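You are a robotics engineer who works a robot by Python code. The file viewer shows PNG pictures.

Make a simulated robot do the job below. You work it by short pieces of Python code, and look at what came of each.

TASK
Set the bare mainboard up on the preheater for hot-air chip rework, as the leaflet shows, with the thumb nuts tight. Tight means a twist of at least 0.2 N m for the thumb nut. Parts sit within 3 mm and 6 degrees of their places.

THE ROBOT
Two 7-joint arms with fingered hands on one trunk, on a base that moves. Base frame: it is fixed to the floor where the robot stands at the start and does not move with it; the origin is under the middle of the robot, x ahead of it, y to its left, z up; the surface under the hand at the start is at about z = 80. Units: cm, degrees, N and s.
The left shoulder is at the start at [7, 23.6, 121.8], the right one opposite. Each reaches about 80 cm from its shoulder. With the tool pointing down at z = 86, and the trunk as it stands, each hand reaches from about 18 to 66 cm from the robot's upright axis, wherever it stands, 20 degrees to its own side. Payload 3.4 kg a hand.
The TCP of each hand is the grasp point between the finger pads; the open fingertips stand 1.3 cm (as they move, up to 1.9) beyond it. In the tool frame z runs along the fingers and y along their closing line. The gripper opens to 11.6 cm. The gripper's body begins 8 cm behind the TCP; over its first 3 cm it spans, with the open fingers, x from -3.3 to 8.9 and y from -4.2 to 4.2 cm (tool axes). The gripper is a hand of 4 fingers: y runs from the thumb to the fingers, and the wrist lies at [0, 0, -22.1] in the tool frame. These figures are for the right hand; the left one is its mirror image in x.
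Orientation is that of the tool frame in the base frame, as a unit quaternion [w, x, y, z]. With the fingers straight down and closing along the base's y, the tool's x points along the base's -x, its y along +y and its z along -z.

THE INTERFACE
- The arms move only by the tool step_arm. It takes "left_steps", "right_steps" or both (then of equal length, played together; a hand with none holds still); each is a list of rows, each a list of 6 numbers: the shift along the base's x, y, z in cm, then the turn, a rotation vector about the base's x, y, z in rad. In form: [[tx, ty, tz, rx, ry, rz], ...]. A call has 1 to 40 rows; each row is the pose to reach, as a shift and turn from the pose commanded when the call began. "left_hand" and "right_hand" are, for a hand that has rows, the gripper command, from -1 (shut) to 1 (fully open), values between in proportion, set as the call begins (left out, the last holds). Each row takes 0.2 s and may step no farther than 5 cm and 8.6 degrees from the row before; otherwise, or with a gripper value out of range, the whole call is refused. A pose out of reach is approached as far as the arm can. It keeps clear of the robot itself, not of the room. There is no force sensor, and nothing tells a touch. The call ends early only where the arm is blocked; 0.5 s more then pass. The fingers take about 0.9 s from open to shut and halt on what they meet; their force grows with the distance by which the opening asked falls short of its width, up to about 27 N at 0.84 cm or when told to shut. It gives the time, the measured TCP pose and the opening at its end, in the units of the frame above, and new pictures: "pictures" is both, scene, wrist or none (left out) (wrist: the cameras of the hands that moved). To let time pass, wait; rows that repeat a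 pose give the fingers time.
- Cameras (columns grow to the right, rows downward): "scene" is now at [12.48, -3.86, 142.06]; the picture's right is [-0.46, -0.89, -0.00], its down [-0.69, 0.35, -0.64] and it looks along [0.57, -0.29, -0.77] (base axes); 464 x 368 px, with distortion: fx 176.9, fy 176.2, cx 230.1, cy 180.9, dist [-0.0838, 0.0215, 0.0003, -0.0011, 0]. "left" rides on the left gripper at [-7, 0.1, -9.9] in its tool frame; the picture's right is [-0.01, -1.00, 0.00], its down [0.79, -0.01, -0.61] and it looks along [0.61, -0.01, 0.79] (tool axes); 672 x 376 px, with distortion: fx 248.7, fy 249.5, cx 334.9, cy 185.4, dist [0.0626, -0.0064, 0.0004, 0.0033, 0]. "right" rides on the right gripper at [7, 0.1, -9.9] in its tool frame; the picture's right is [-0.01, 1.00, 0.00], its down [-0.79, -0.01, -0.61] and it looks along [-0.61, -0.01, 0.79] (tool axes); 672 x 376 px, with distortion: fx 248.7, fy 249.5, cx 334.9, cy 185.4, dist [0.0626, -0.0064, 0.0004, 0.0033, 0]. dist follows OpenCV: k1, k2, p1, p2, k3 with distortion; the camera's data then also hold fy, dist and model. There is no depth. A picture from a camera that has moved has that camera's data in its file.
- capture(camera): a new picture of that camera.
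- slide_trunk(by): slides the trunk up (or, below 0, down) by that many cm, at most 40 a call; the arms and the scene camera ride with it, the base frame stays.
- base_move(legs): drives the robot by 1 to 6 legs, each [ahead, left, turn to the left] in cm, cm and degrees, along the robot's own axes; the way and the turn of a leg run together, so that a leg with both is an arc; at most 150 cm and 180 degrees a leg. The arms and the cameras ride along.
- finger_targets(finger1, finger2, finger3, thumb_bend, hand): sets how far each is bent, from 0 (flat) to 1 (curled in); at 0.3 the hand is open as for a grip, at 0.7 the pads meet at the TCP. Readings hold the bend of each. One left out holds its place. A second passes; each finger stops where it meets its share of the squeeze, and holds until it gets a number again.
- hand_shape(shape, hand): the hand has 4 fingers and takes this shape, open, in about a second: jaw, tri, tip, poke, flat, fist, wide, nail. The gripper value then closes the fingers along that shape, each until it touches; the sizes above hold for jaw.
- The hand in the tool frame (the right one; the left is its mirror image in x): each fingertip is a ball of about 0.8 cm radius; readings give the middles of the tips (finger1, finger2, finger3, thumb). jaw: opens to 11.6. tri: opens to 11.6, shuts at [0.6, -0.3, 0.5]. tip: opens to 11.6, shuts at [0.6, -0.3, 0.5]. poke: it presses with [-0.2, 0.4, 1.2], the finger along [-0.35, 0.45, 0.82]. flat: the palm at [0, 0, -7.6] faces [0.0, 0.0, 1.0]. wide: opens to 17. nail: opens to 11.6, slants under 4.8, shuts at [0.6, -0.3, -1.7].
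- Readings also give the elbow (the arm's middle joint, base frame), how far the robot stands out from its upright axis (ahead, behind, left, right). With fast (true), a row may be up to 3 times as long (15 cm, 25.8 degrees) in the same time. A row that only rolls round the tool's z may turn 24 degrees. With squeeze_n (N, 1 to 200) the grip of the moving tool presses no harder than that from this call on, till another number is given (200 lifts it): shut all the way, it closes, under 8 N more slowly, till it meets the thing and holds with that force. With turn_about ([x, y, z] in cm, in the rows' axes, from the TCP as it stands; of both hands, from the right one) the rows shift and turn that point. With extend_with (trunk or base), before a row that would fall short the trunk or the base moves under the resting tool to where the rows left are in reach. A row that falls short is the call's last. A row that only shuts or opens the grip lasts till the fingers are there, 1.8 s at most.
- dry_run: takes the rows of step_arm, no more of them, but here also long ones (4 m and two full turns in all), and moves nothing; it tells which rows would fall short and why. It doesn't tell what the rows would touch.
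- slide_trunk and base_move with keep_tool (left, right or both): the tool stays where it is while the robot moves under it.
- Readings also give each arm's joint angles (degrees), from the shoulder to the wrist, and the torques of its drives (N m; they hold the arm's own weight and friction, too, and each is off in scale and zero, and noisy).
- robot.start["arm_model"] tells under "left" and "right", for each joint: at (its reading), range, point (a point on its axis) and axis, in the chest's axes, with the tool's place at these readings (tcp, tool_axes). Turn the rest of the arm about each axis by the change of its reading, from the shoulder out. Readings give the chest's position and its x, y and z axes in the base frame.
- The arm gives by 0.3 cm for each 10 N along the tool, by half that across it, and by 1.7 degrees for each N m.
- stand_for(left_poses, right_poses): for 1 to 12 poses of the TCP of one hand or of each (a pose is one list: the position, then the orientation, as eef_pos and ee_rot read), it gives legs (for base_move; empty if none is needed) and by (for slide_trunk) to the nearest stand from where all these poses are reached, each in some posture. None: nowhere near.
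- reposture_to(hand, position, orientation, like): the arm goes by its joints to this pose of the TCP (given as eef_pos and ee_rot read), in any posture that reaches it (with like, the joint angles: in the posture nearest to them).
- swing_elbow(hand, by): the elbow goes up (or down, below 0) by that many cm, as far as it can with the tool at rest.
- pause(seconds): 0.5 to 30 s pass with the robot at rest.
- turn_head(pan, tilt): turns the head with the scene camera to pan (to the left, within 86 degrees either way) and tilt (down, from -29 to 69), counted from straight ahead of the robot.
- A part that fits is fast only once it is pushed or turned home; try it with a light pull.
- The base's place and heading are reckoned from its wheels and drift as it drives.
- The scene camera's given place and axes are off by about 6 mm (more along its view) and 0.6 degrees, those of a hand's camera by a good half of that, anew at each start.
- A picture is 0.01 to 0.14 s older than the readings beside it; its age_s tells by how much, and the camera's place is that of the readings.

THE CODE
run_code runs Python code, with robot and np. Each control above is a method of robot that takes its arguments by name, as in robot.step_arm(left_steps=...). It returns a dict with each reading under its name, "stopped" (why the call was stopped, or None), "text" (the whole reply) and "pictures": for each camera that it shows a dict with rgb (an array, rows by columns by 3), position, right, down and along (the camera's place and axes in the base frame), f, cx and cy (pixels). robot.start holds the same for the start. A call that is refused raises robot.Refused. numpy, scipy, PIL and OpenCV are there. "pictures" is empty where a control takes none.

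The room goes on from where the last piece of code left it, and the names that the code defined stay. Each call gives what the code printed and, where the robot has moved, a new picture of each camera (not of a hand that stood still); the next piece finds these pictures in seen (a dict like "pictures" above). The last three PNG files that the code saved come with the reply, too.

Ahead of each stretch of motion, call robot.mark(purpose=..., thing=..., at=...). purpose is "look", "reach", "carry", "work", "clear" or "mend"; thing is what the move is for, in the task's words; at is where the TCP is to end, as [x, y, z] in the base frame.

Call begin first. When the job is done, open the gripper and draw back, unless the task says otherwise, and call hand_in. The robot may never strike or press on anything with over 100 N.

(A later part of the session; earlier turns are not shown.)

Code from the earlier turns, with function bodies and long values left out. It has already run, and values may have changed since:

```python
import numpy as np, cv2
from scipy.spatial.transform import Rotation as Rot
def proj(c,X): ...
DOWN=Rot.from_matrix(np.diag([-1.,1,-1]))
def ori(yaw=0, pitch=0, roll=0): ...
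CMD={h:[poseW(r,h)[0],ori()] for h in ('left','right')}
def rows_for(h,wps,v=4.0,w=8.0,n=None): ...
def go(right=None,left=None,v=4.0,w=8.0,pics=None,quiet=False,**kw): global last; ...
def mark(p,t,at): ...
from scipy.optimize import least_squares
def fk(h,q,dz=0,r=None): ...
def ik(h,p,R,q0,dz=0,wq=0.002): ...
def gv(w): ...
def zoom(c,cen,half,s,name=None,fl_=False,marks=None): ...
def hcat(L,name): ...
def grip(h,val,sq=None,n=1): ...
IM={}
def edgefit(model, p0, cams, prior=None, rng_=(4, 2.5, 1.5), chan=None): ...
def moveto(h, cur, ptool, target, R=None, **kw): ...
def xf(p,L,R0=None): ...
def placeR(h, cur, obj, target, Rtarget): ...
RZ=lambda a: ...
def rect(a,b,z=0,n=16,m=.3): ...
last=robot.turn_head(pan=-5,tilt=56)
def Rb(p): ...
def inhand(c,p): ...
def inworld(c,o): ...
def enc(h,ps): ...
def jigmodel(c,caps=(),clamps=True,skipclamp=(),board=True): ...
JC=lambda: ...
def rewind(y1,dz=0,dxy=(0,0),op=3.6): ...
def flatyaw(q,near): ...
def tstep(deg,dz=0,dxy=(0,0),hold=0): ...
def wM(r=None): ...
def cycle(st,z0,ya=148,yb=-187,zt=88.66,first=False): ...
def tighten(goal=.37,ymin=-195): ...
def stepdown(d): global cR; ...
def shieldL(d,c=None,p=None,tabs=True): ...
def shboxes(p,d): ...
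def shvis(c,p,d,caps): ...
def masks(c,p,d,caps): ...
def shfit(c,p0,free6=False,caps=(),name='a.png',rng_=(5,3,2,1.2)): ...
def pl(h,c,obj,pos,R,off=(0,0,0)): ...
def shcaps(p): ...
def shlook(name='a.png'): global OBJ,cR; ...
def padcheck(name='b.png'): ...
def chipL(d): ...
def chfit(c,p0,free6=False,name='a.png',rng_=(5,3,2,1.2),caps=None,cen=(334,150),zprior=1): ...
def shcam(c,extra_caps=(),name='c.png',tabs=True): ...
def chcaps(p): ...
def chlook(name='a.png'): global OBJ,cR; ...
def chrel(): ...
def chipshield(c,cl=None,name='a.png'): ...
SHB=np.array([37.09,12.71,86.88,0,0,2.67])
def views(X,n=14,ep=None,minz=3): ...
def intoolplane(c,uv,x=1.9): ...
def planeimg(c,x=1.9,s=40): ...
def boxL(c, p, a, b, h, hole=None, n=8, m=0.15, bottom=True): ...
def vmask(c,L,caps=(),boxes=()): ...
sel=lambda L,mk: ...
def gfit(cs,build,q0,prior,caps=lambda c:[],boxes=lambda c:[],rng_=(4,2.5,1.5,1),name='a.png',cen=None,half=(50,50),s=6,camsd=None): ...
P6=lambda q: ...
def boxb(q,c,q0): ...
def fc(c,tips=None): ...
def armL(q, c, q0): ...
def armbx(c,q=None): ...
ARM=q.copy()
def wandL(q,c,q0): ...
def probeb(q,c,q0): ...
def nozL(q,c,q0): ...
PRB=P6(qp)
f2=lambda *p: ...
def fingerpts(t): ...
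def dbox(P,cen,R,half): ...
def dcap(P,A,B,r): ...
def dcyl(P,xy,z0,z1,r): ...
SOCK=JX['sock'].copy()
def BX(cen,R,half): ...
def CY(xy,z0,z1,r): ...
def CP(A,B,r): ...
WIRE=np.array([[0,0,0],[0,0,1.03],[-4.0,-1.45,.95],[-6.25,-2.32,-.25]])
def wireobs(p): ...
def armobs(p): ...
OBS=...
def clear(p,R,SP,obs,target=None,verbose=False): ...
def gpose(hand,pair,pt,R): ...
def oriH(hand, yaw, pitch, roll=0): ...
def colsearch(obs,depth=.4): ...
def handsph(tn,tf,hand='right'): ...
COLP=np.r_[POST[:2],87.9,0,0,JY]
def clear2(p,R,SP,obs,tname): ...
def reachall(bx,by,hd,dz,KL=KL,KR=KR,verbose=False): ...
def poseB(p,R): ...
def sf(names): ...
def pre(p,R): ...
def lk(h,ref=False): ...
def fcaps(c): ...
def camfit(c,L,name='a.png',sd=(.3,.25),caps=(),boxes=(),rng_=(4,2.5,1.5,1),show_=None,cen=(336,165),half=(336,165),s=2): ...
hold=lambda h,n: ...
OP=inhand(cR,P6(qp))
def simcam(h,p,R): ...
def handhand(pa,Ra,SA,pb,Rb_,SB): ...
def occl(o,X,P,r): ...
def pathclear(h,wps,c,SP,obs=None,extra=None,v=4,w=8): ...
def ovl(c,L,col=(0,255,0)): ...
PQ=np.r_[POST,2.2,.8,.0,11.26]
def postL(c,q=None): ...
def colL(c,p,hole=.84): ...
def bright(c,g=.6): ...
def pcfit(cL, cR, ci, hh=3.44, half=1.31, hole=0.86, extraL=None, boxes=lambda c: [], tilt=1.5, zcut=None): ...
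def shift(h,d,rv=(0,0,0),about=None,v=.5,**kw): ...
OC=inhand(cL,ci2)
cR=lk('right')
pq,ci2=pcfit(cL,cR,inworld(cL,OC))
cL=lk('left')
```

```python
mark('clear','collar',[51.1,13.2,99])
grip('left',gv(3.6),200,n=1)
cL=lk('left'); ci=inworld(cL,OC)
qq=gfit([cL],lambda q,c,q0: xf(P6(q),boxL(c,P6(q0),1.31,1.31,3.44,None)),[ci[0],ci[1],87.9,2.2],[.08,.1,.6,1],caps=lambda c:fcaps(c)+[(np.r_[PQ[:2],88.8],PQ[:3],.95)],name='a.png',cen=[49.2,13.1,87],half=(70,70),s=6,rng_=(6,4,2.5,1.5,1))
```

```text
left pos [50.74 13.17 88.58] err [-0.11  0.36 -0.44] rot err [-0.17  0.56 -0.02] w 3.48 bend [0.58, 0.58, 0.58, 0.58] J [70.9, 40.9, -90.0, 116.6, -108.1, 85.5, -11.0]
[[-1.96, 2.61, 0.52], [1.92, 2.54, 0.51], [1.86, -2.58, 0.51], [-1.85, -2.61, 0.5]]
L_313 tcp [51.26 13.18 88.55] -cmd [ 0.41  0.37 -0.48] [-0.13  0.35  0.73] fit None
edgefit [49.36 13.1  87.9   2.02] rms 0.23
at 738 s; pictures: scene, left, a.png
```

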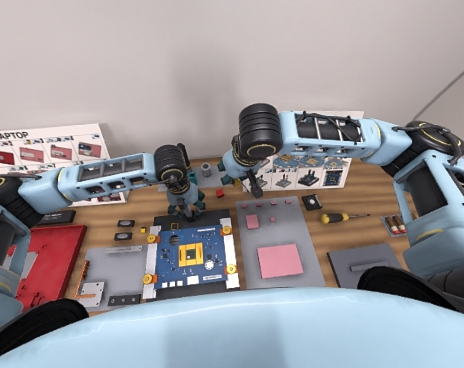

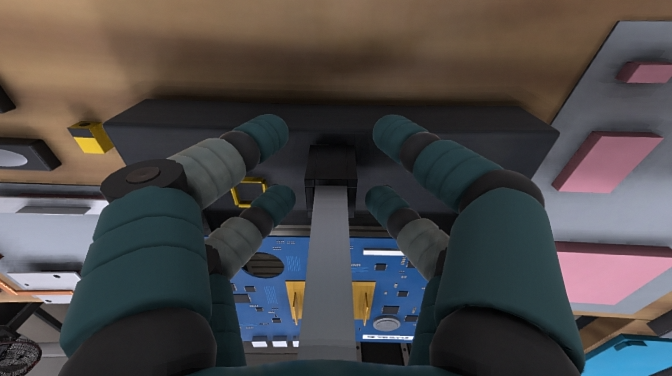

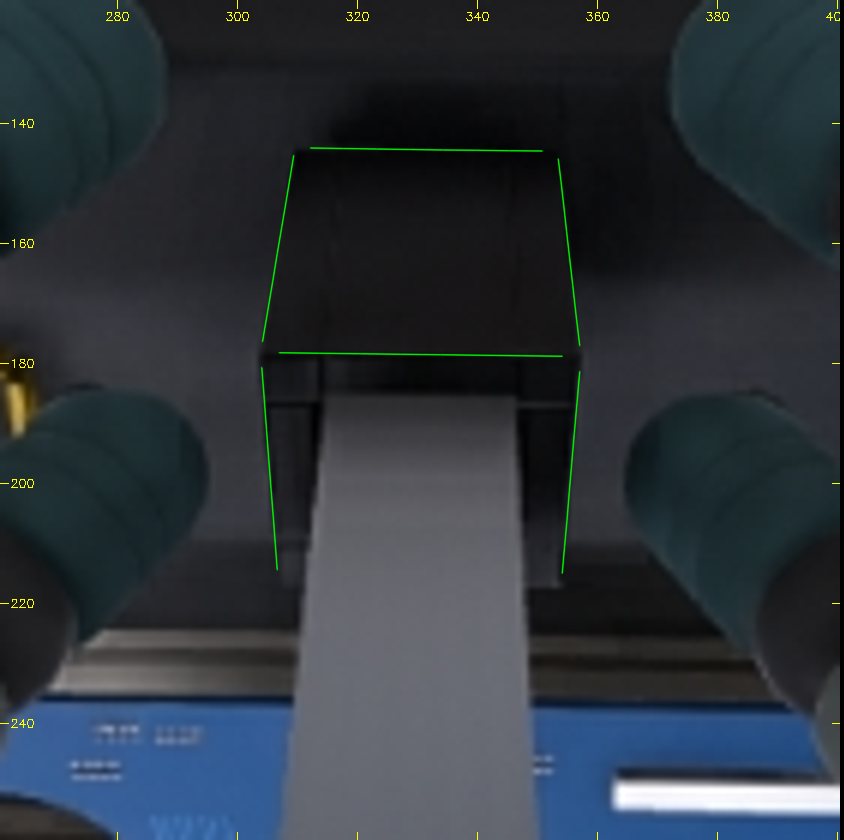

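```python
PQ[:3]=[49.22,13.1,95.75]; POST=np.array([49.22,13.1,95.95]); COLP[:2]=POST[:2]
OBS['post']=BX([49.22,13.1,90.2],RZ(2.2),[.8,.8,5.75]); OBS['collar']=BX(COLP[:3]+[0,0,-1.72],Rb(COLP),[1.31,1.31,1.72])
cR=lk('right'); p0=inworld(cR,OP)
def prbL(c,p,wire=True):
    L=boxL(c,p,.87,.87,3.35,None,n=8,m=.2); return L
def prbfit(c,p0,name='a.png',sd=(.15,4)):
    L0=prbL(c,p0); wc=[(p0[:3]+Rb(p0).apply(WIRE[i]),p0[:3]+Rb(p0).apply(WIRE[i+1]),.3) for i in range(3)]
    L0=sel(L0,vmask(c,xf(p0,L0),wc))
    P=lambda q:np.r_[q[:3],np.degrees((Rot.from_rotvec(np.radians(q[3:]))*Rb(p0)).as_rotvec())]
    m=lambda q,c_:xf(P(q),L0)
    q=edgefit(m,np.r_[p0[:3],0,0,0],[c],prior=[sd[0]]*3+[sd[1]]*3,rng_=(3,2,1.5,1)); p=P(q)
    zoom(c,(325,90),(80,90),6,name,marks=ovl(c,m(q,c))+ovl(c,xf(p,[np.linspace(WIRE[i],WIRE[i+1],8) for i in range(3)]),(255,0,0))); return p
p1=prbfit(cR,p0); o=inhand(cR,p1); print(o[0],OP[0],np.degrees((o[1]*OP[1].inv()).as_rotvec()))
print(cR['tips'])
```

```text
R_314 tcp [ 54.38  -1.49 101.22] -cmd [0.31 0.17 0.63] [-0.15  0.26  0.52] fit None
edgefit [ 52.83  -2.14 100.77  -5.41   1.91   3.49] rms 0.47
a.png origin 245 0 scale 6
[ 1.72 -0.19 -0.16] [ 1.79 -0.17 -0.2 ] [ 3.2   3.51 -4.75]
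[[1.9, 1.06, 0.39], [-1.99, 0.36, 0.28], [-1.83, -0.37, 0.36], [1.88, -1.28, 0.22]]
at 738 s; pictures: a.png
```

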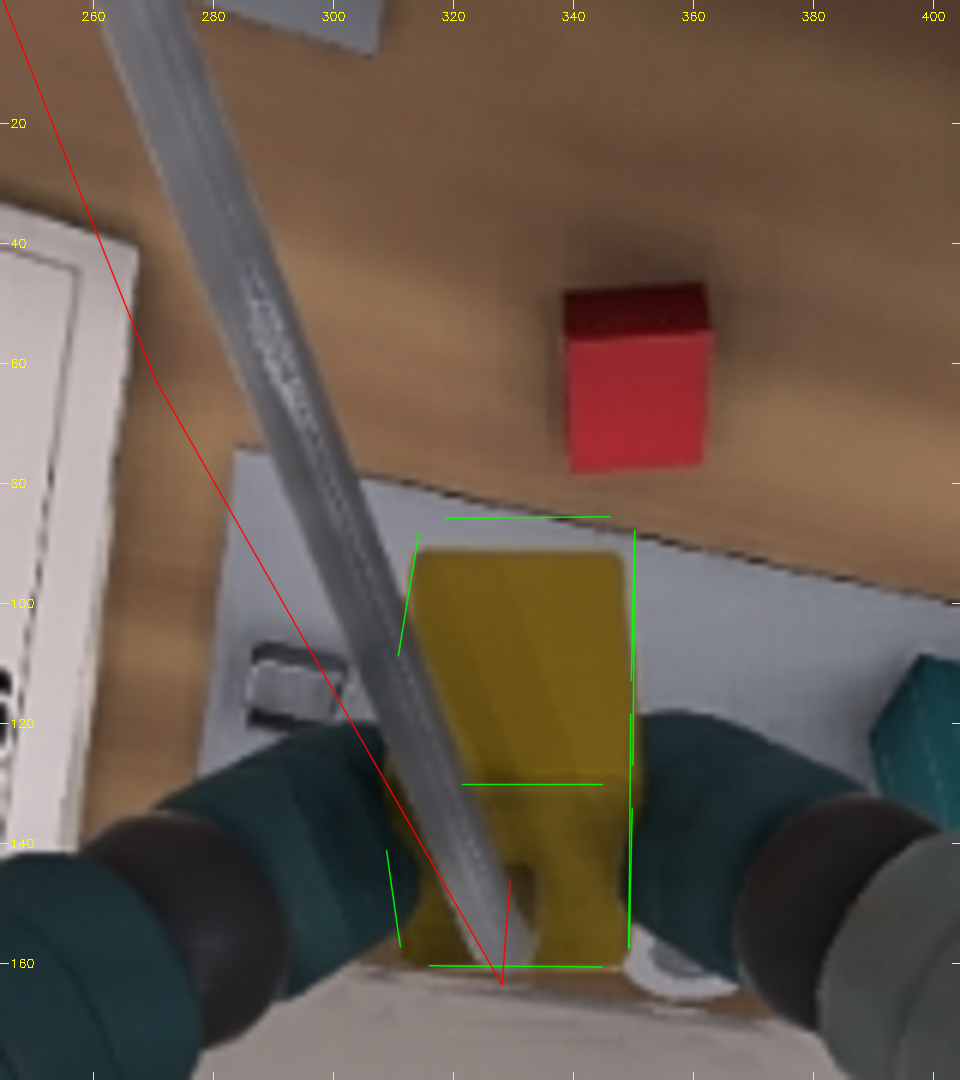

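```python
hcat([zoom(bright(IM[n]),(610,140),(62,80),5) for n in('L_304','L_308')],'a.png')
hcat([zoom(bright(IM[n]),(310,90),(60,90),4) for n in('R_301','R_303','R_305')],'b.png')
print(IM['R_305']['tips'],IM['R_309']['tips'])
```

```text
[[1.92, 1.37, 0.34], [-1.89, 0.6, 0.32], [-1.92, -0.59, 0.36], [1.88, -1.42, 0.35]] [[1.9, 0.98, 0.22], [-1.99, 0.36, 0.28], [-1.83, -0.37, 0.36], [1.94, -1.28, 0.34]]
at 738 s; pictures: a.png, b.png
```

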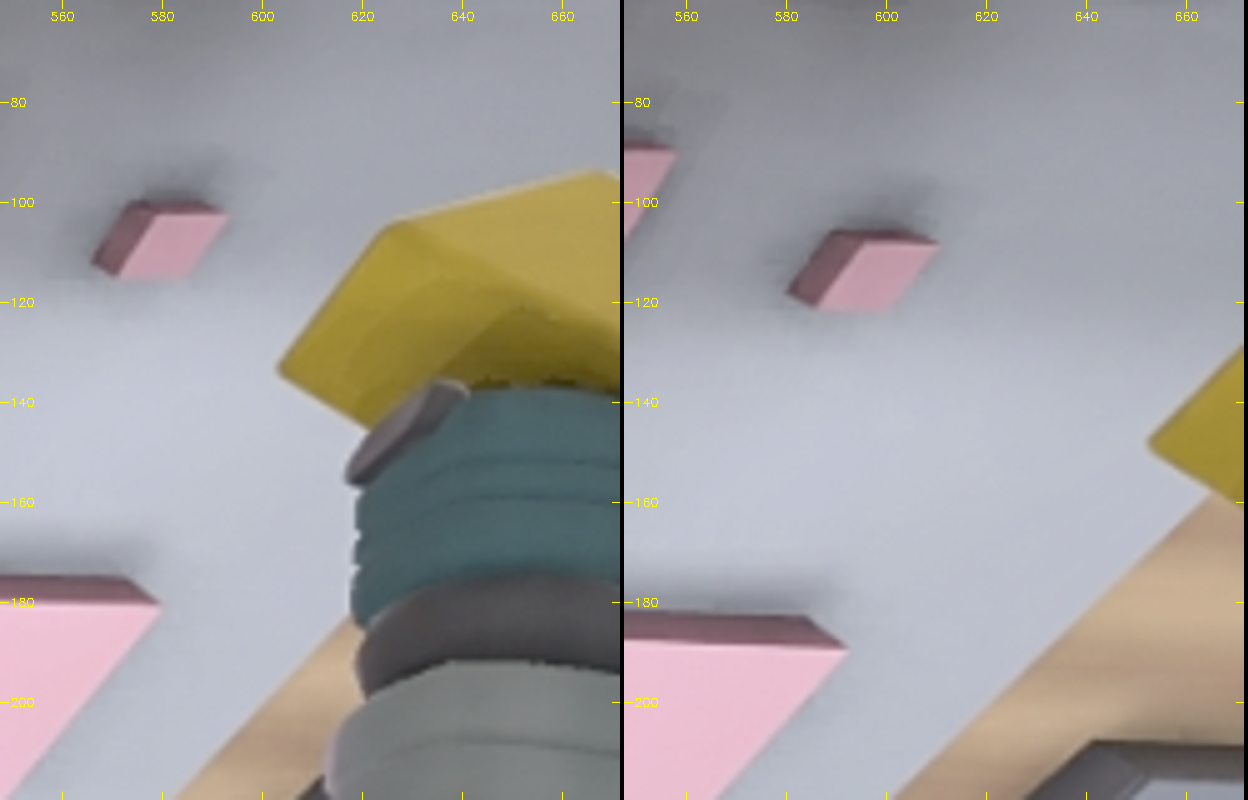

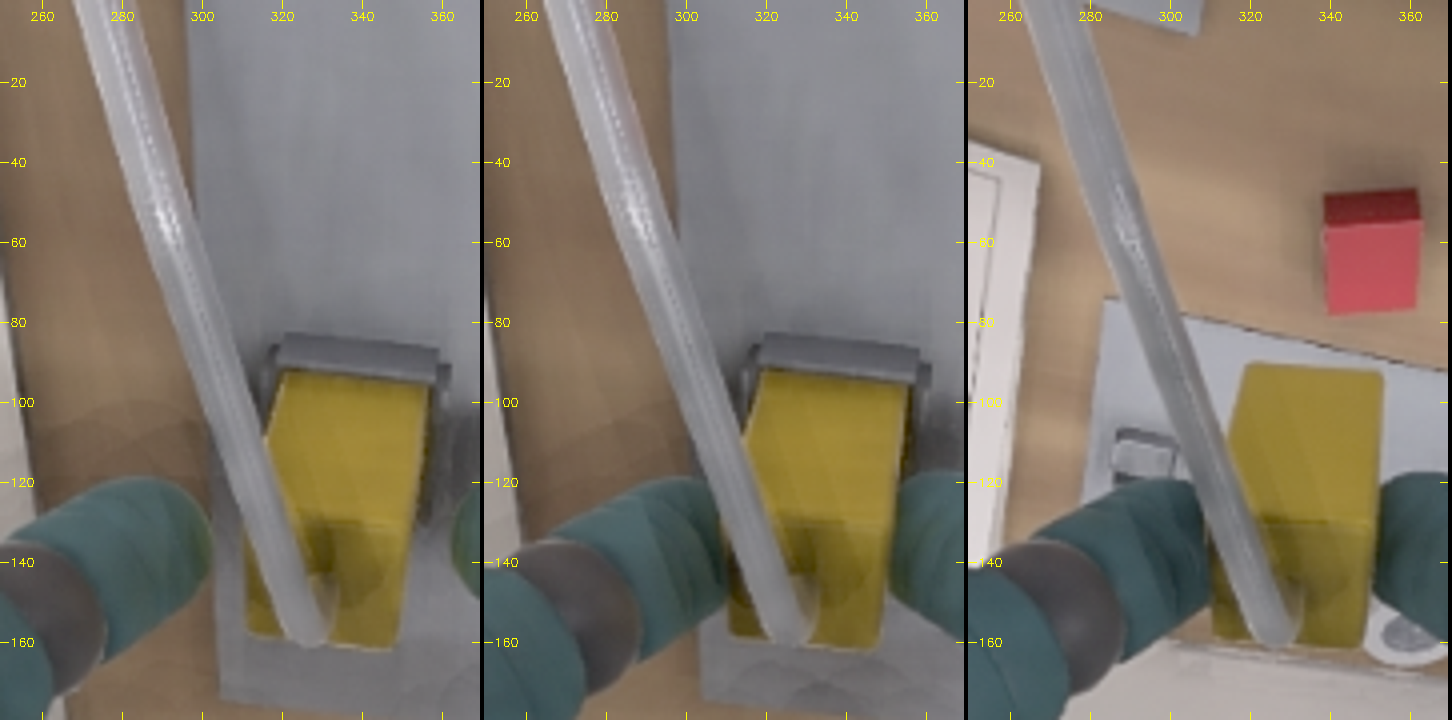

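```python
c5=IM['R_305']; c4=IM['L_304']; p0=inworld(c5,OP)
cor=lambda p,h,a=.87: p[:3]+Rb(p).apply([[-a,a,-h],[a,a,-h],[a,-a,-h],[-a,-a,-h],[a,a,0],[a,-a,0]])
def Pq(q,p0): return np.r_[q[:3],np.degrees((Rot.from_rotvec(np.radians(q[3:6]))*Rb(p0)).as_rotvec())]
def f(q):
    X=cor(Pq(q,p0),q[6])
    return np.r_[(proj(c4,X[:3]+q[7:10])-[[602.5,133.3],[625.5,103.7],[667,93.3]]).ravel()/1.0,(proj(c5,X[[0,3,4,5]])-[[353.5,92.3],[318.5,90],[349,162],[310.5,160]]).ravel()/.6,(q[:3]-p0[:3])/.1,q[3:6]/3,q[7:10]/.12]
s=least_squares(f,np.r_[p0[:3],0,0,0,2.8,0,0,0]); print(s.x,s.fun.round(1))
# wire from the pictures on the mat
for n in('R_293','R_295','L_292','L_294'):
    pass
hcat([zoom(bright(IM[n]),proj(IM[n],[66.5,-3,83.5])[0],(45,45),5,marks=ovl(IM[n],[np.linspace(PRB[:3]+WIRE[i],PRB[:3]+WIRE[i+1],8) for i in range(3)],(255,0,0))) for n in('R_295','L_294','R_297')],'a.png')
```

```text
[ 52.81  -2.13 100.74  -1.75  -2.2    0.1    3.29   0.06  -0.06  -0.09] [-1.2  0.8 -0.6  0.3  1.4 -0.7 -0.  -0.4  0.2  0.  -0.8  0.6  0.5 -0.4  0.5  0.2 -0.3 -0.6 -0.7  0.   0.5 -0.5 -0.8]
at 738 s; pictures: a.png
```

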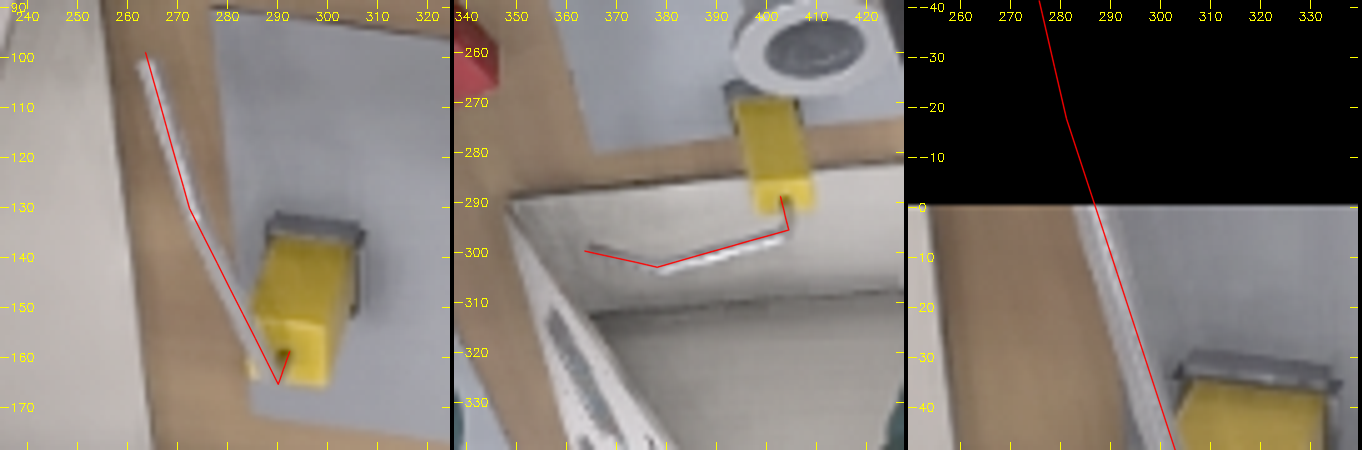

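```python
def prbL(c,p,wire=True): return boxL(c,p,.87,.87,3.3,None,n=8,m=.2)
p0=inworld(cR,OP)
def f(q):
    X=cor(Pq(q,p0),3.3)
    return np.r_[(proj(cR,X[[0,3,4,5]])-[[348.8,91.3],[313.3,91],[349.5,160.8],[310.3,160.3]]).ravel()/.6,(q[:3]-p0[:3])/.08,q[3:6]/6]
s=least_squares(f,np.r_[p0[:3],0,0,0]); p1=prbfit(cR,Pq(s.x,p0),sd=(.05,1.5)); OP=inhand(cR,p1)
print(s.x[3:],OP[0],'probe in the hand',(DOWN*OP[1]).as_euler('zyx',degrees=True))
def handsph2(tips,hand='right'):
    # per finger, with the knuckles as short cylinders
    S_=[s_ for s_ in handsph(1,1,hand) if s_[4] in(3,4,5)]
    for t,sg,tag in zip(np.array(tips,float),(1,1,-1,-1),(1,2,2,1)):
        a,b,c,d=fingerpts(max(sg*t[1],.6)); x=t[0]
        S_+=[[x,t[1],a[1],.8,tag+10],[x,t[1]+sg*.1,a[1]+.75,.36,tag+10],[x,sg*b[0],b[1],.85,tag+10],[x,sg*c[0],c[1],1.3,tag]]
        S_+=[[x,sg*(b+(c-b)*f)[0],(b+(c-b)*f)[1],.98,tag] for f in(.33,.66)]+[[x,sg*(c+(d-c)*f)[0],(c+(d-c)*f)[1],1.25,tag] for f in(.3,.6,.9)]
        if not(tag==1 and sg<0): S_+=[[x+e,sg*(c[0]+.3+.65*np.cos(an)),c[1]-.2+.65*np.sin(an),.42,tag] for e in(-.98,.98) for an in np.radians([-90,-45,0,45,90])]
    return np.array(S_)
SR=handsph2(cR['tips']); SRopen=handsph2([[1.9,1.95,0],[-1.9,1.95,0],[-1.9,-1.95,0],[1.9,-1.95,0]]); SRn=handsph2([[1.9,2.1,0],[-1.9,.5,0],[-1.9,-.5,0],[1.9,-2.1,0]])
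def prbgoal(tilt,yaw,dz=0,off=(0,0)):
    R=RZ(yaw)*Rot.from_euler('x',-tilt,degrees=True); bot=np.array([SOCK[0]+off[0],SOCK[1]+off[1],84.44+dz+.87*np.sin(np.radians(abs(tilt)))])
    return bot+R.apply([0,0,3.3]),R
def handfor(o,p,R): Q=R*o[1].inv(); return p-Q.apply(o[0]),Q
for tilt in (0,5,7,9,11):
    for yaw in (2.2,4):
        p,Q=handfor(OP,*prbgoal(tilt,yaw)); print(tilt,yaw,clear(p,Q,SR,OBS),clear(p,Q,SRn,OBS),clear(p,Q,SRopen,OBS))
```

```text
edgefit [ 52.74  -2.14 100.78  -0.3    0.23  -0.12] rms 0.34
a.png origin 245 0 scale 6
[-5.22 -4.89  0.29] [ 1.8  -0.16 -0.2 ] probe in the hand [-1.42  7.31  0.51]
0 2.2 (-0.04, 'post', 2) (-0.04, 'post', 2) (-0.59, 'post', 2)
0 4 (0.03, 'post', 2) (0.04, 'post', 2) (-0.51, 'post', 2)
5 2.2 (0.61, 'post', 2) (0.61, 'post', 2) (0.09, 'post', 2)
5 4 (0.68, 'post', 2) (0.65, 'railL', 11) (0.17, 'post', 2)
7 2.2 (0.88, 'post', 2) (0.55, 'railL', 11) (0.37, 'post', 2)
7 4 (0.89, 'board', 11) (0.51, 'railL', 11) (0.45, 'post', 2)
9 2.2 (0.93, 'board', 11) (0.42, 'railL', 11) (0.51, 'railL', 11)
9 4 (0.88, 'board', 11) (0.38, 'railL', 11) (0.47, 'railL', 11)
11 2.2 (0.89, 'railL', 1) (0.3, 'railL', 11) (0.38, 'railL', 11)
11 4 (0.86, 'railL', 1) (0.24, 'railL', 11) (0.33, 'railL', 11)
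at 738 s; pictures: a.png
```

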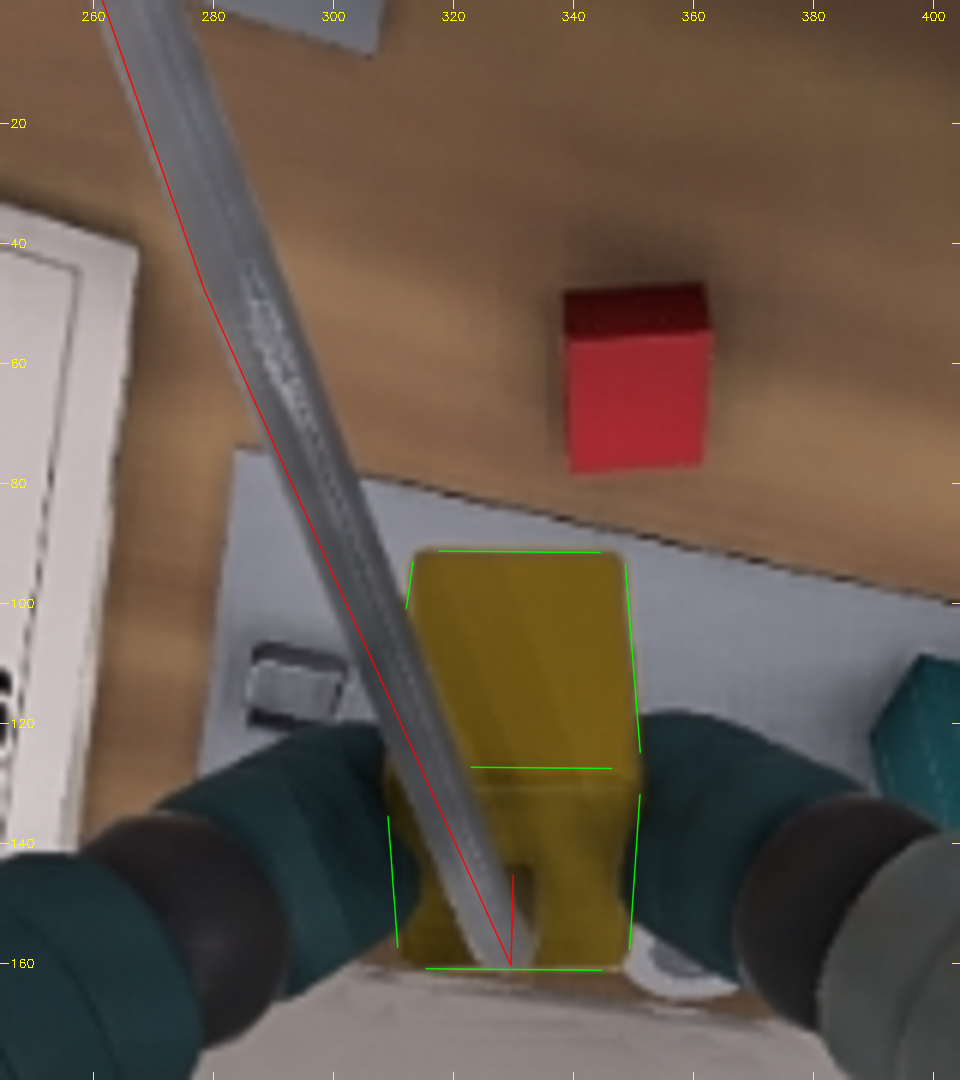

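```python
RA=ori(ARM[3]-180); pl0,Rl0=CMD['left']; pr0,Rr0=CMD['right']; cL=IM['L_313']
wA=moveto('left',cL,np.zeros(3),[66.2,22.8,92],RA)
WL=[(pl0+[0,0,2.5],Rl0,1.3),(pl0+[3.5,.8,9.5],Rl0,3),(np.array([61,21,98]),ori(-50),3),(wA[0],wA[1],2)]
SLo=handsph2([[-1.9,3.1,0],[1.9,3.1,0],[1.9,-3.1,0],[-1.9,-3.1,0]],'left')
pathclear('left',WL,cL,SLo)
g1=placeR('right',cR,OP,*prbgoal(6,3,14.5,(-.3,1.0))); g2=placeR('right',cR,OP,*prbgoal(6,3,2.6,(-.2,.5)))
WRr=[(pr0,Rr0)]*5+[(np.array([50.5,9,103]),None,3),(g1[0],g1[1],3),(g2[0],g2[1],2.4)]
WRr[5]=(WRr[5][0],Rot.from_rotvec((g1[1]*Rr0.inv()).as_rotvec()*.55)*Rr0,3)
prbS=np.array([[*(OP[0]+OP[1].apply(x)),r,0] for x,r in [([0,0,-2.4],1),([0,0,-1],1),(WIRE[2],.2),(WIRE[3],.2),(WIRE[2]/2+WIRE[1]/2,.2)]])
pathclear('right',WRr,cR,SR,extra=prbS)
a=rows_for('left',WL); b=rows_for('right',WRr); n=max(len(a),len(b)); a+=[a[-1]]*(n-len(a)); b+=[b[-1]]*(n-len(b))
def armpts(h,rows):
    q=np.array(last[h+'_joint angles']); out=[]
    for p,R in rows:
        q,e=ik(h,p,R,q); P=fk(h,q)[2]; out.append(np.r_[np.linspace(P[3],p+R.apply([0,0,-22.1]),7),np.linspace(p+R.apply([0,0,-22.1]),p,5)])
    return out
A=armpts('left',a); B=armpts('right',b); print([np.linalg.norm(x[:,None]-y[None],axis=2).min().round(1) for x,y in zip(A,B)])
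t=robot.dry_run(left_steps=enc('left',a),right_steps=enc('right',b)); print(t['text'][:300])
```

```text
left 18 [(1.25, 'post', 2), (1.48, 'post', 12), (1.31, 'post', 12), (1.68, 'post', 12), (2.84, 'post', 12), (2.99, 'post', 12), (3.55, 'post', 12), (4.25, 'post', 12), (5.27, 'post', 12), (6.4, 'post', 12), (7.7, 'post', 2), (7.22, 'wand', 11), (6.32, 'wand', 11), (5.39, 'wand', 1), (4.42, 'wand', 1), (3.43, 'wand', 1), (2.59, 'wand', 1), (1.99, 'wand', 1)]
right 18 [(9, None), (9, None), (9, None), (9, None), (9, None), (9, None), (8.72, 'post', 11), (6.71, 'post', 0), (5.25, 'post', 0), (3.88, 'post', 0), (3.57, 'post', 0), (4.4, 'post', 0), (6.36, 'post', 0), (5.3, 'post', 0), (4.24, 'post', 11), (3.15, 'post', 1), (1.66, 'post', 2), (0.9, 'board', 0)]
[np.float64(14.8), np.float64(14.9), np.float64(14.9), np.float64(15.1), np.float64(15.4), np.float64(14.1), np.float64(12.8), np.float64(12.0), np.float64(11.7), np.float64(11.7), np.float64(12.2), np.float64(13.1), np.float64(11.7), np.float64(12.5), np.float64(12.9), np.float64(13.2), np.float64(13.8), np.float64(14.5)]
every row is in reach
left fingertips at the last pose, as now bent (base frame): [[91.0, -1.3, 91.6], [91.7, 2.4, 91.6], [86.5, 3.3, 91.6], [85.9, -0.4, 91.6]]
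right fingertips at the last pose, as now bent (base frame): [[68.9, 2.1, 89.5], [72.6, 1.1, 90.1], [72.5, 0.3, 90.2], [68.7, -0.3, 89.9]]
at 738 s; pictures: scene
```

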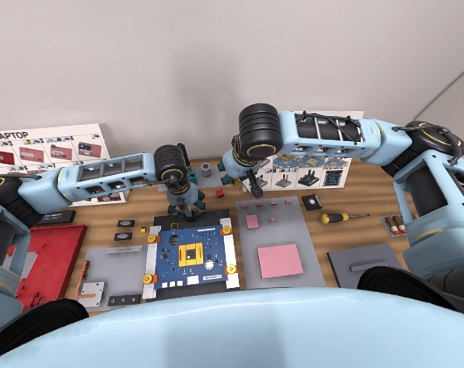

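```python
g1=placeR('right',cR,OP,*prbgoal(6,3,13.5,(-.3,1.0))); g2=placeR('right',cR,OP,*prbgoal(6,3,2.8,(0,.45)))
WRr=[(pr0,Rr0)]*8+[(np.array([50.5,9,102]),Rot.from_rotvec((g1[1]*Rr0.inv()).as_rotvec()*.55)*Rr0,3),(g1[0],g1[1],3),(g2[0],g2[1],2.2)]
pathclear('right',WRr,cR,SR,extra=prbS)
mark('carry','probe',g2[0])
go(left=WL,right=WRr,left_hand=gv(4.7))
cL=lk('left'); cR=lk('right')
```

```text
right 21 [(9, None), (9, None), (9, None), (9, None), (9, None), (9, None), (9, None), (9, None), (9, None), (8.47, 'post', 11), (6.3, 'post', 0), (4.47, 'post', 0), (2.9, 'post', 0), (2.58, 'post', 0), (3.66, 'post', 0), (5.87, 'post', 0), (4.97, 'post', 11), (3.97, 'post', 11), (2.94, 'post', 2), (1.61, 'post', 2), (1.17, 'board', 0)]
right pos [48.05 19.83 90.51] err [-0.15  0.26  0.53] rot err [-0.38  0.29 -0.06] w 0.92 bend [0.69, 0.72, 0.72, 0.65] J [76.7, -21.9, -96.8, 69.6, 71.5, -90.6, -2.0]
left pos [65.8  22.87 92.03] err [ 0.01  0.44 -0.45] rot err [0.09 0.51 0.48] w 4.61 bend [0.54, 0.54, 0.54, 0.54] J [76.9, 41.0, -84.9, 85.3, -99.3, 85.7, -135.1]
L_315 tcp [65.93 22.85 92.13] -cmd [ 0.14  0.42 -0.35] [0.13 0.38 1.15] fit None
R_316 tcp [48.33 19.98 90.49] -cmd [0.13 0.41 0.5 ] [-0.33  0.43  0.67] fit None
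at 744 s; pictures: scene, right, left
```

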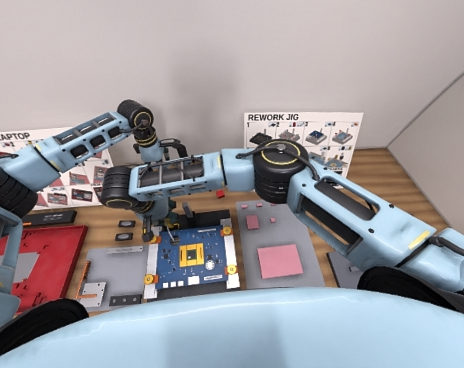

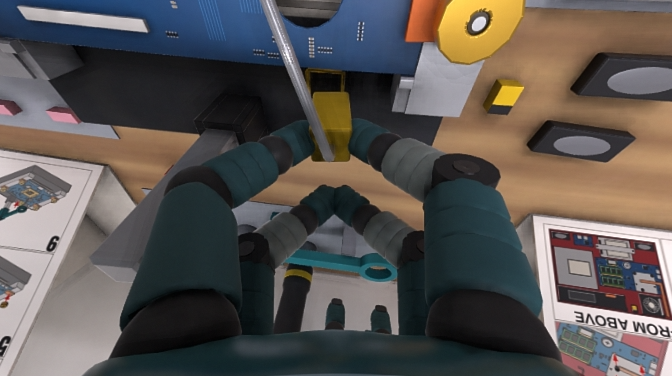

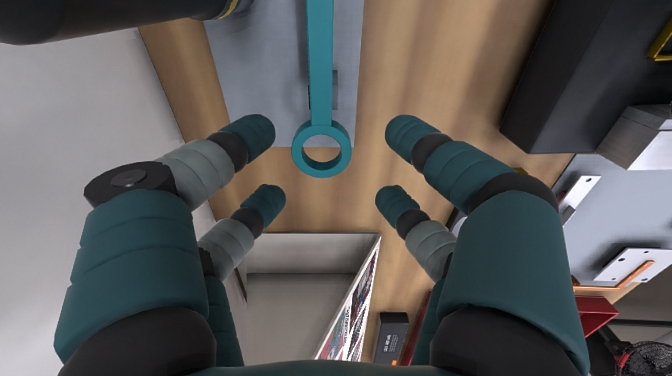

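```python
p1=prbfit(cR,inworld(cR,OP),sd=(.05,1.5)); o=inhand(cR,p1); print(o[0]-OP[0],np.degrees((o[1]*OP[1].inv()).as_rotvec()))
sk=lambda s,h=1.1,z=0: xf([s[0],s[1],s[2]+z,0,0,2.2],rect(h,h,0,8,.0))
zoom(bright(cR),(325,90),(50,40),11,'b.png',marks=ovl(cR,sk(SOCK),(255,0,0)))
zoom(bright(cR),(336,130),(336,130),2,'c.png',marks=ovl(cR,sk(SOCK),(255,0,0))+ovl(cR,postL(cR))+ovl(cR,colL(cR,COLP),(255,0,255))+ovl(cR,jigmodel(cR,shcaps(SHB))))
```

```text
edgefit [46.55 19.68 90.48 -0.18  0.31 -0.01] rms 0.29
a.png origin 245 0 scale 6
[-0.02  0.01  0.  ] [ 0.15  0.33 -0.05]
b.png origin 275 50 scale 11
c.png origin 0 0 scale 2
at 744 s; pictures: a.png, b.png, c.png
```

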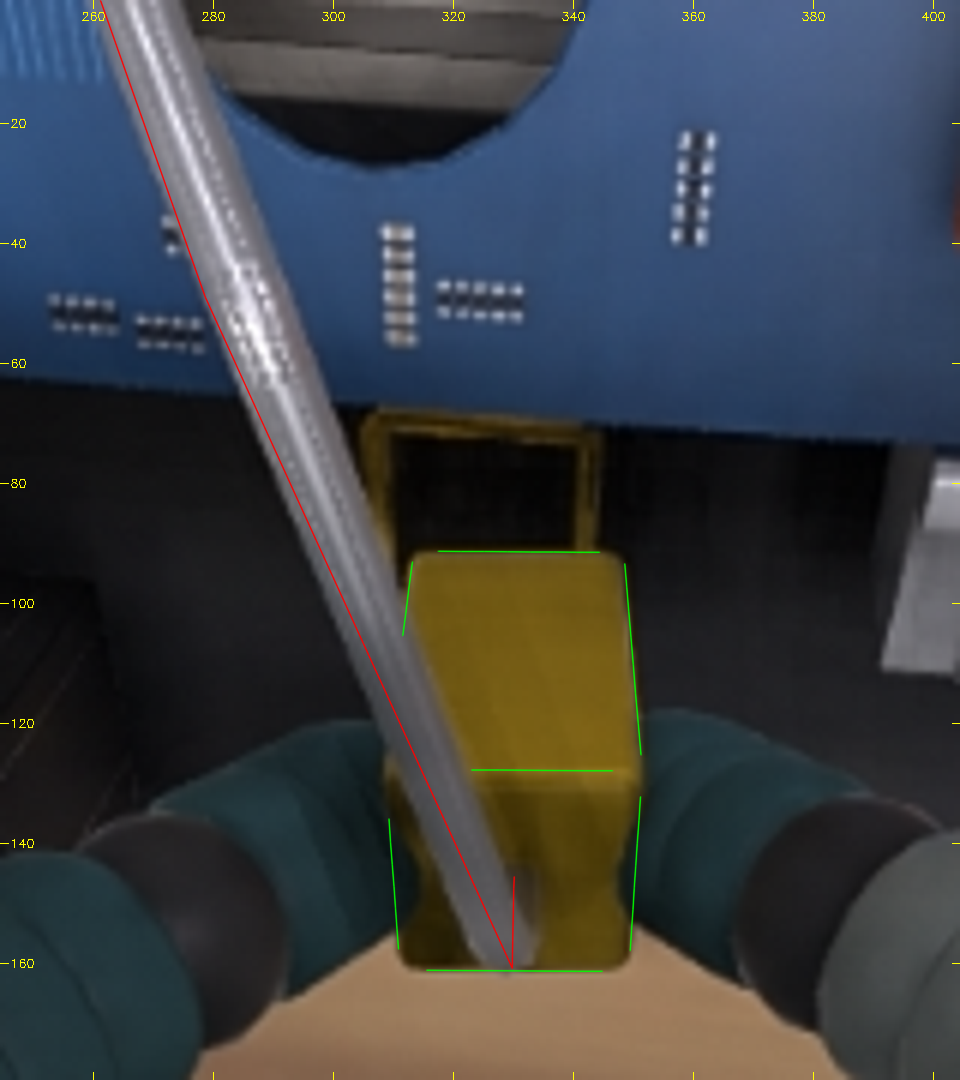

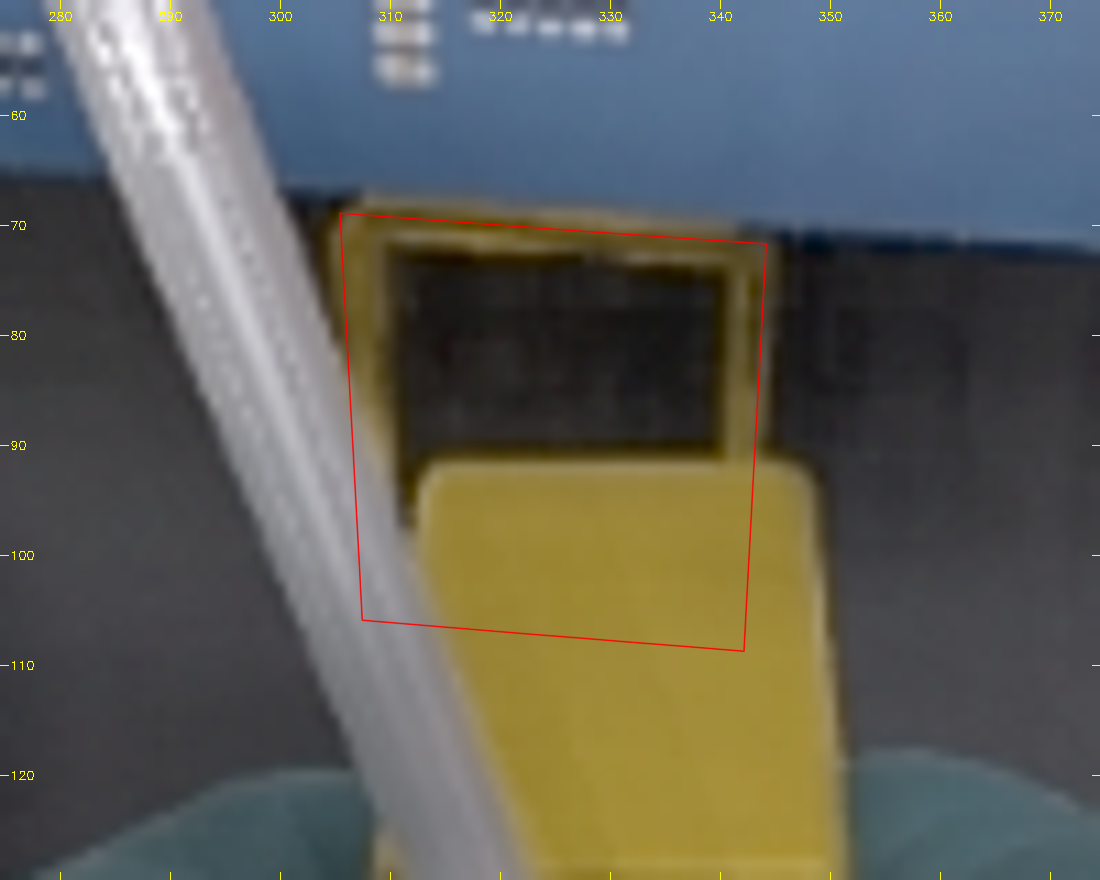

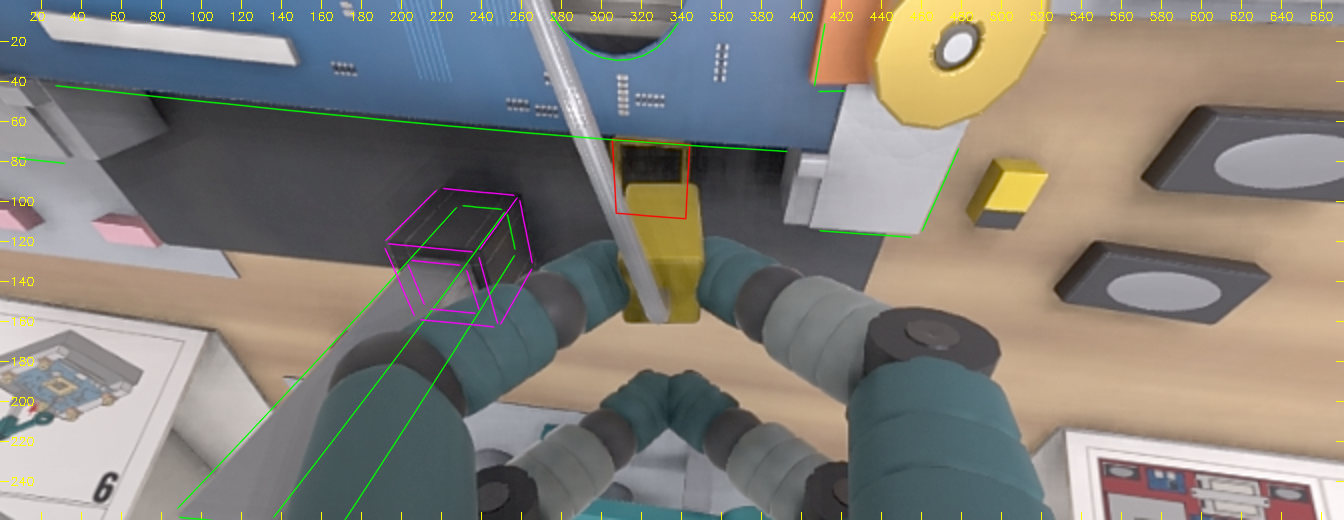

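```python
OP=o
g=placeR('right',cR,OP,*prbgoal(5.5,2.6,.65,(.03,0))); print(g[0]-CMD['right'][0],np.degrees((g[1]*CMD['right'][1].inv()).as_rotvec()))
go(right=[(*g,.6)])
cR=lk('right'); p1=prbfit(cR,inworld(cR,OP),name=None,sd=(.05,1.5)); print(inhand(cR,p1)[0]-OP[0],'bottom',p1[:3]+Rb(p1).apply([0,0,-3.3])-[*SOCK[:2],84.44],p1[3:],cR['tips'],last['right_joint torques'])
zoom(bright(cR),(330,100),(50,40),11,'b.png',marks=ovl(cR,sk(SOCK),(255,0,0)))
zoom(bright(cR),(336,130),(336,130),2,'c.png',marks=ovl(cR,sk(SOCK),(255,0,0))+ovl(cR,postL(cR))+ovl(cR,colL(cR,COLP),(255,0,255))+ovl(cR,jigmodel(cR,shcaps(SHB))))
```

```text
[ 0.19 -0.74 -2.01] [ 1.03 -0.35 -0.6 ]
right pos [48.3  19.1  88.44] err [-0.09  0.27  0.46] rot err [-0.16  0.28 -0.27] w 0.89 bend [0.69, 0.72, 0.72, 0.65] J [74.7, -19.5, -98.7, 71.6, 69.4, -87.8, -0.5]
R_317 tcp [48.48 19.16 88.41] -cmd [0.09 0.34 0.43] [-0.16  0.34  0.38] fit None
edgefit [46.74 18.82 88.42  1.6   1.04 -0.32] rms 0.46
[-0.04 -0.07 -0.02] bottom [-0.03 -0.03  0.69] [-3.71  0.83  2.03] [[1.86, 1.01, 0.34], [-1.99, 0.36, 0.28], [-1.83, -0.37, 0.36], [1.9, -1.37, 0.36]] [10.49, -2.81, 5.3, 1.24, -0.13, -0.03, -0.02]
b.png origin 280 60 scale 11
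c.png origin 0 0 scale 2
at 745 s; pictures: scene, right, b.png, c.png
```

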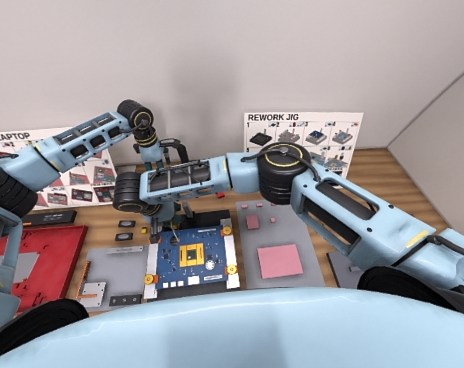

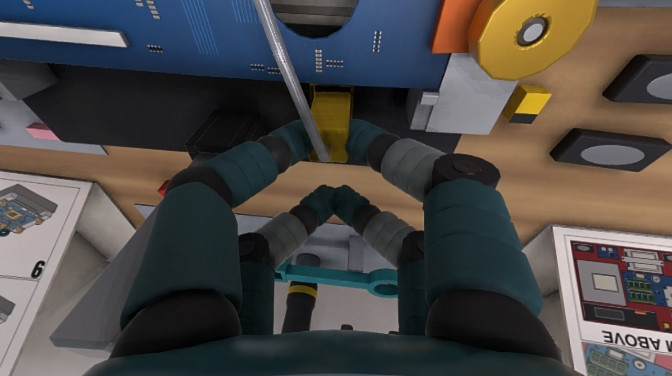

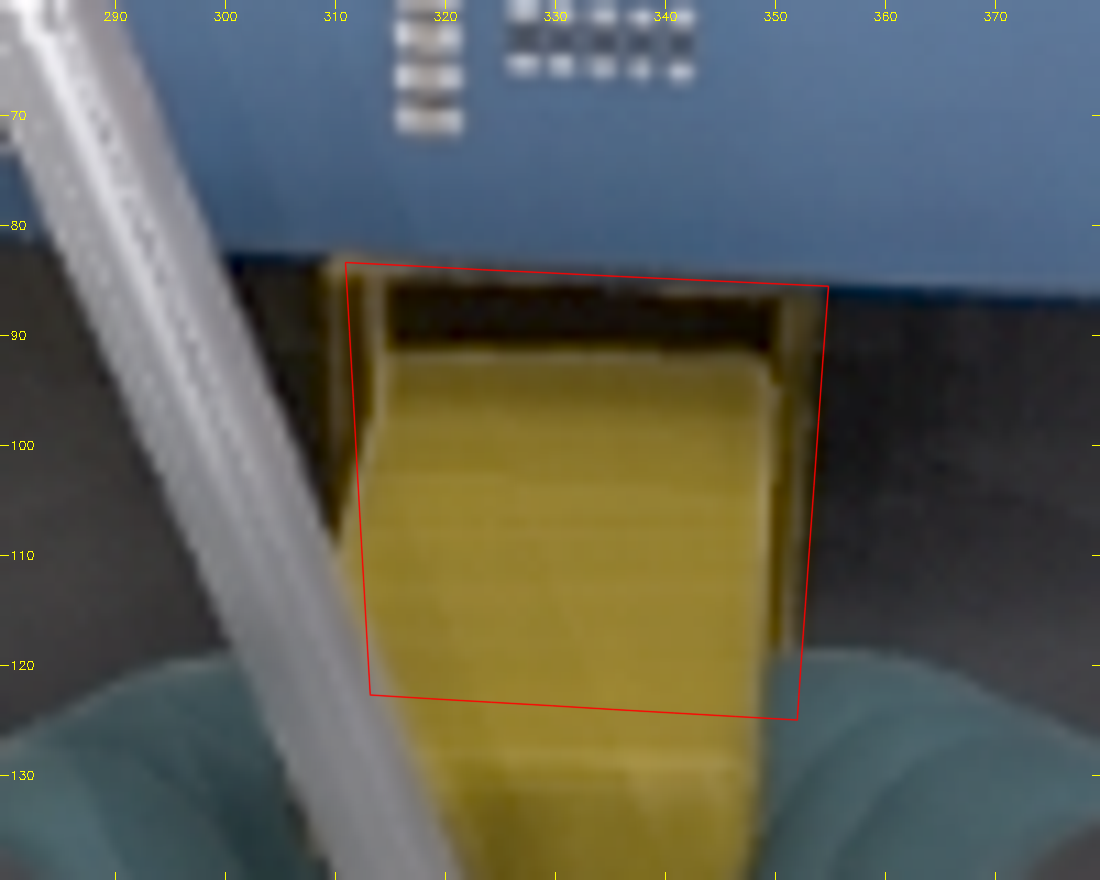

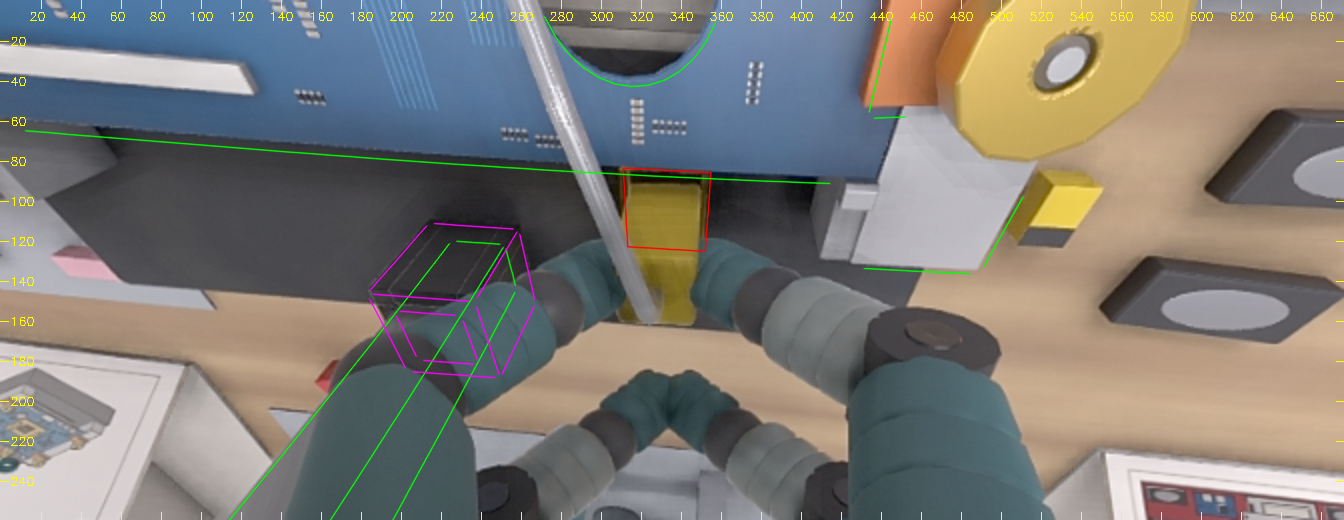

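```python
shift('right',[-.06,0,-.62],v=.25)
cR=lk('right'); p1=prbfit(cR,inworld(cR,OP),name=None,sd=(.05,1.5)); print(inhand(cR,p1)[0]-OP[0],'bottom',p1[:3]+Rb(p1).apply([0,0,-3.3])-[*SOCK[:2],84.44],p1[3:],cR['tips'],last['right_joint torques'])
zoom(bright(cR),(330,120),(60,55),9,'b.png')
```

```text
right pos [48.13 19.06 87.66] err [-0.2   0.24  0.3 ] rot err [-0.28  0.37 -0.4 ] w 0.98 bend [0.69, 0.72, 0.72, 0.65] J [74.0, -19.6, -99.2, 71.2, 68.9, -87.3, -0.5]
R_318 tcp [48.35 18.99 87.87] -cmd [0.03 0.16 0.51] [-0.19  0.27  0.52] fit None
edgefit [46.63 18.69 87.86  1.44 -0.68 -0.32] rms 0.38
[-0.06 -0.03 -0.01] bottom [-0.04 -0.18  0.13] [-3.93 -0.97  2.08] [[1.86, 1.01, 0.34], [-1.99, 0.36, 0.28], [-1.83, -0.37, 0.36], [1.91, -1.28, 0.37]] [10.11, -3.77, 5.35, 1.41, -0.11, 0.19, 0.06]
b.png origin 270 65 scale 9
at 746 s; pictures: scene, right, b.png
```

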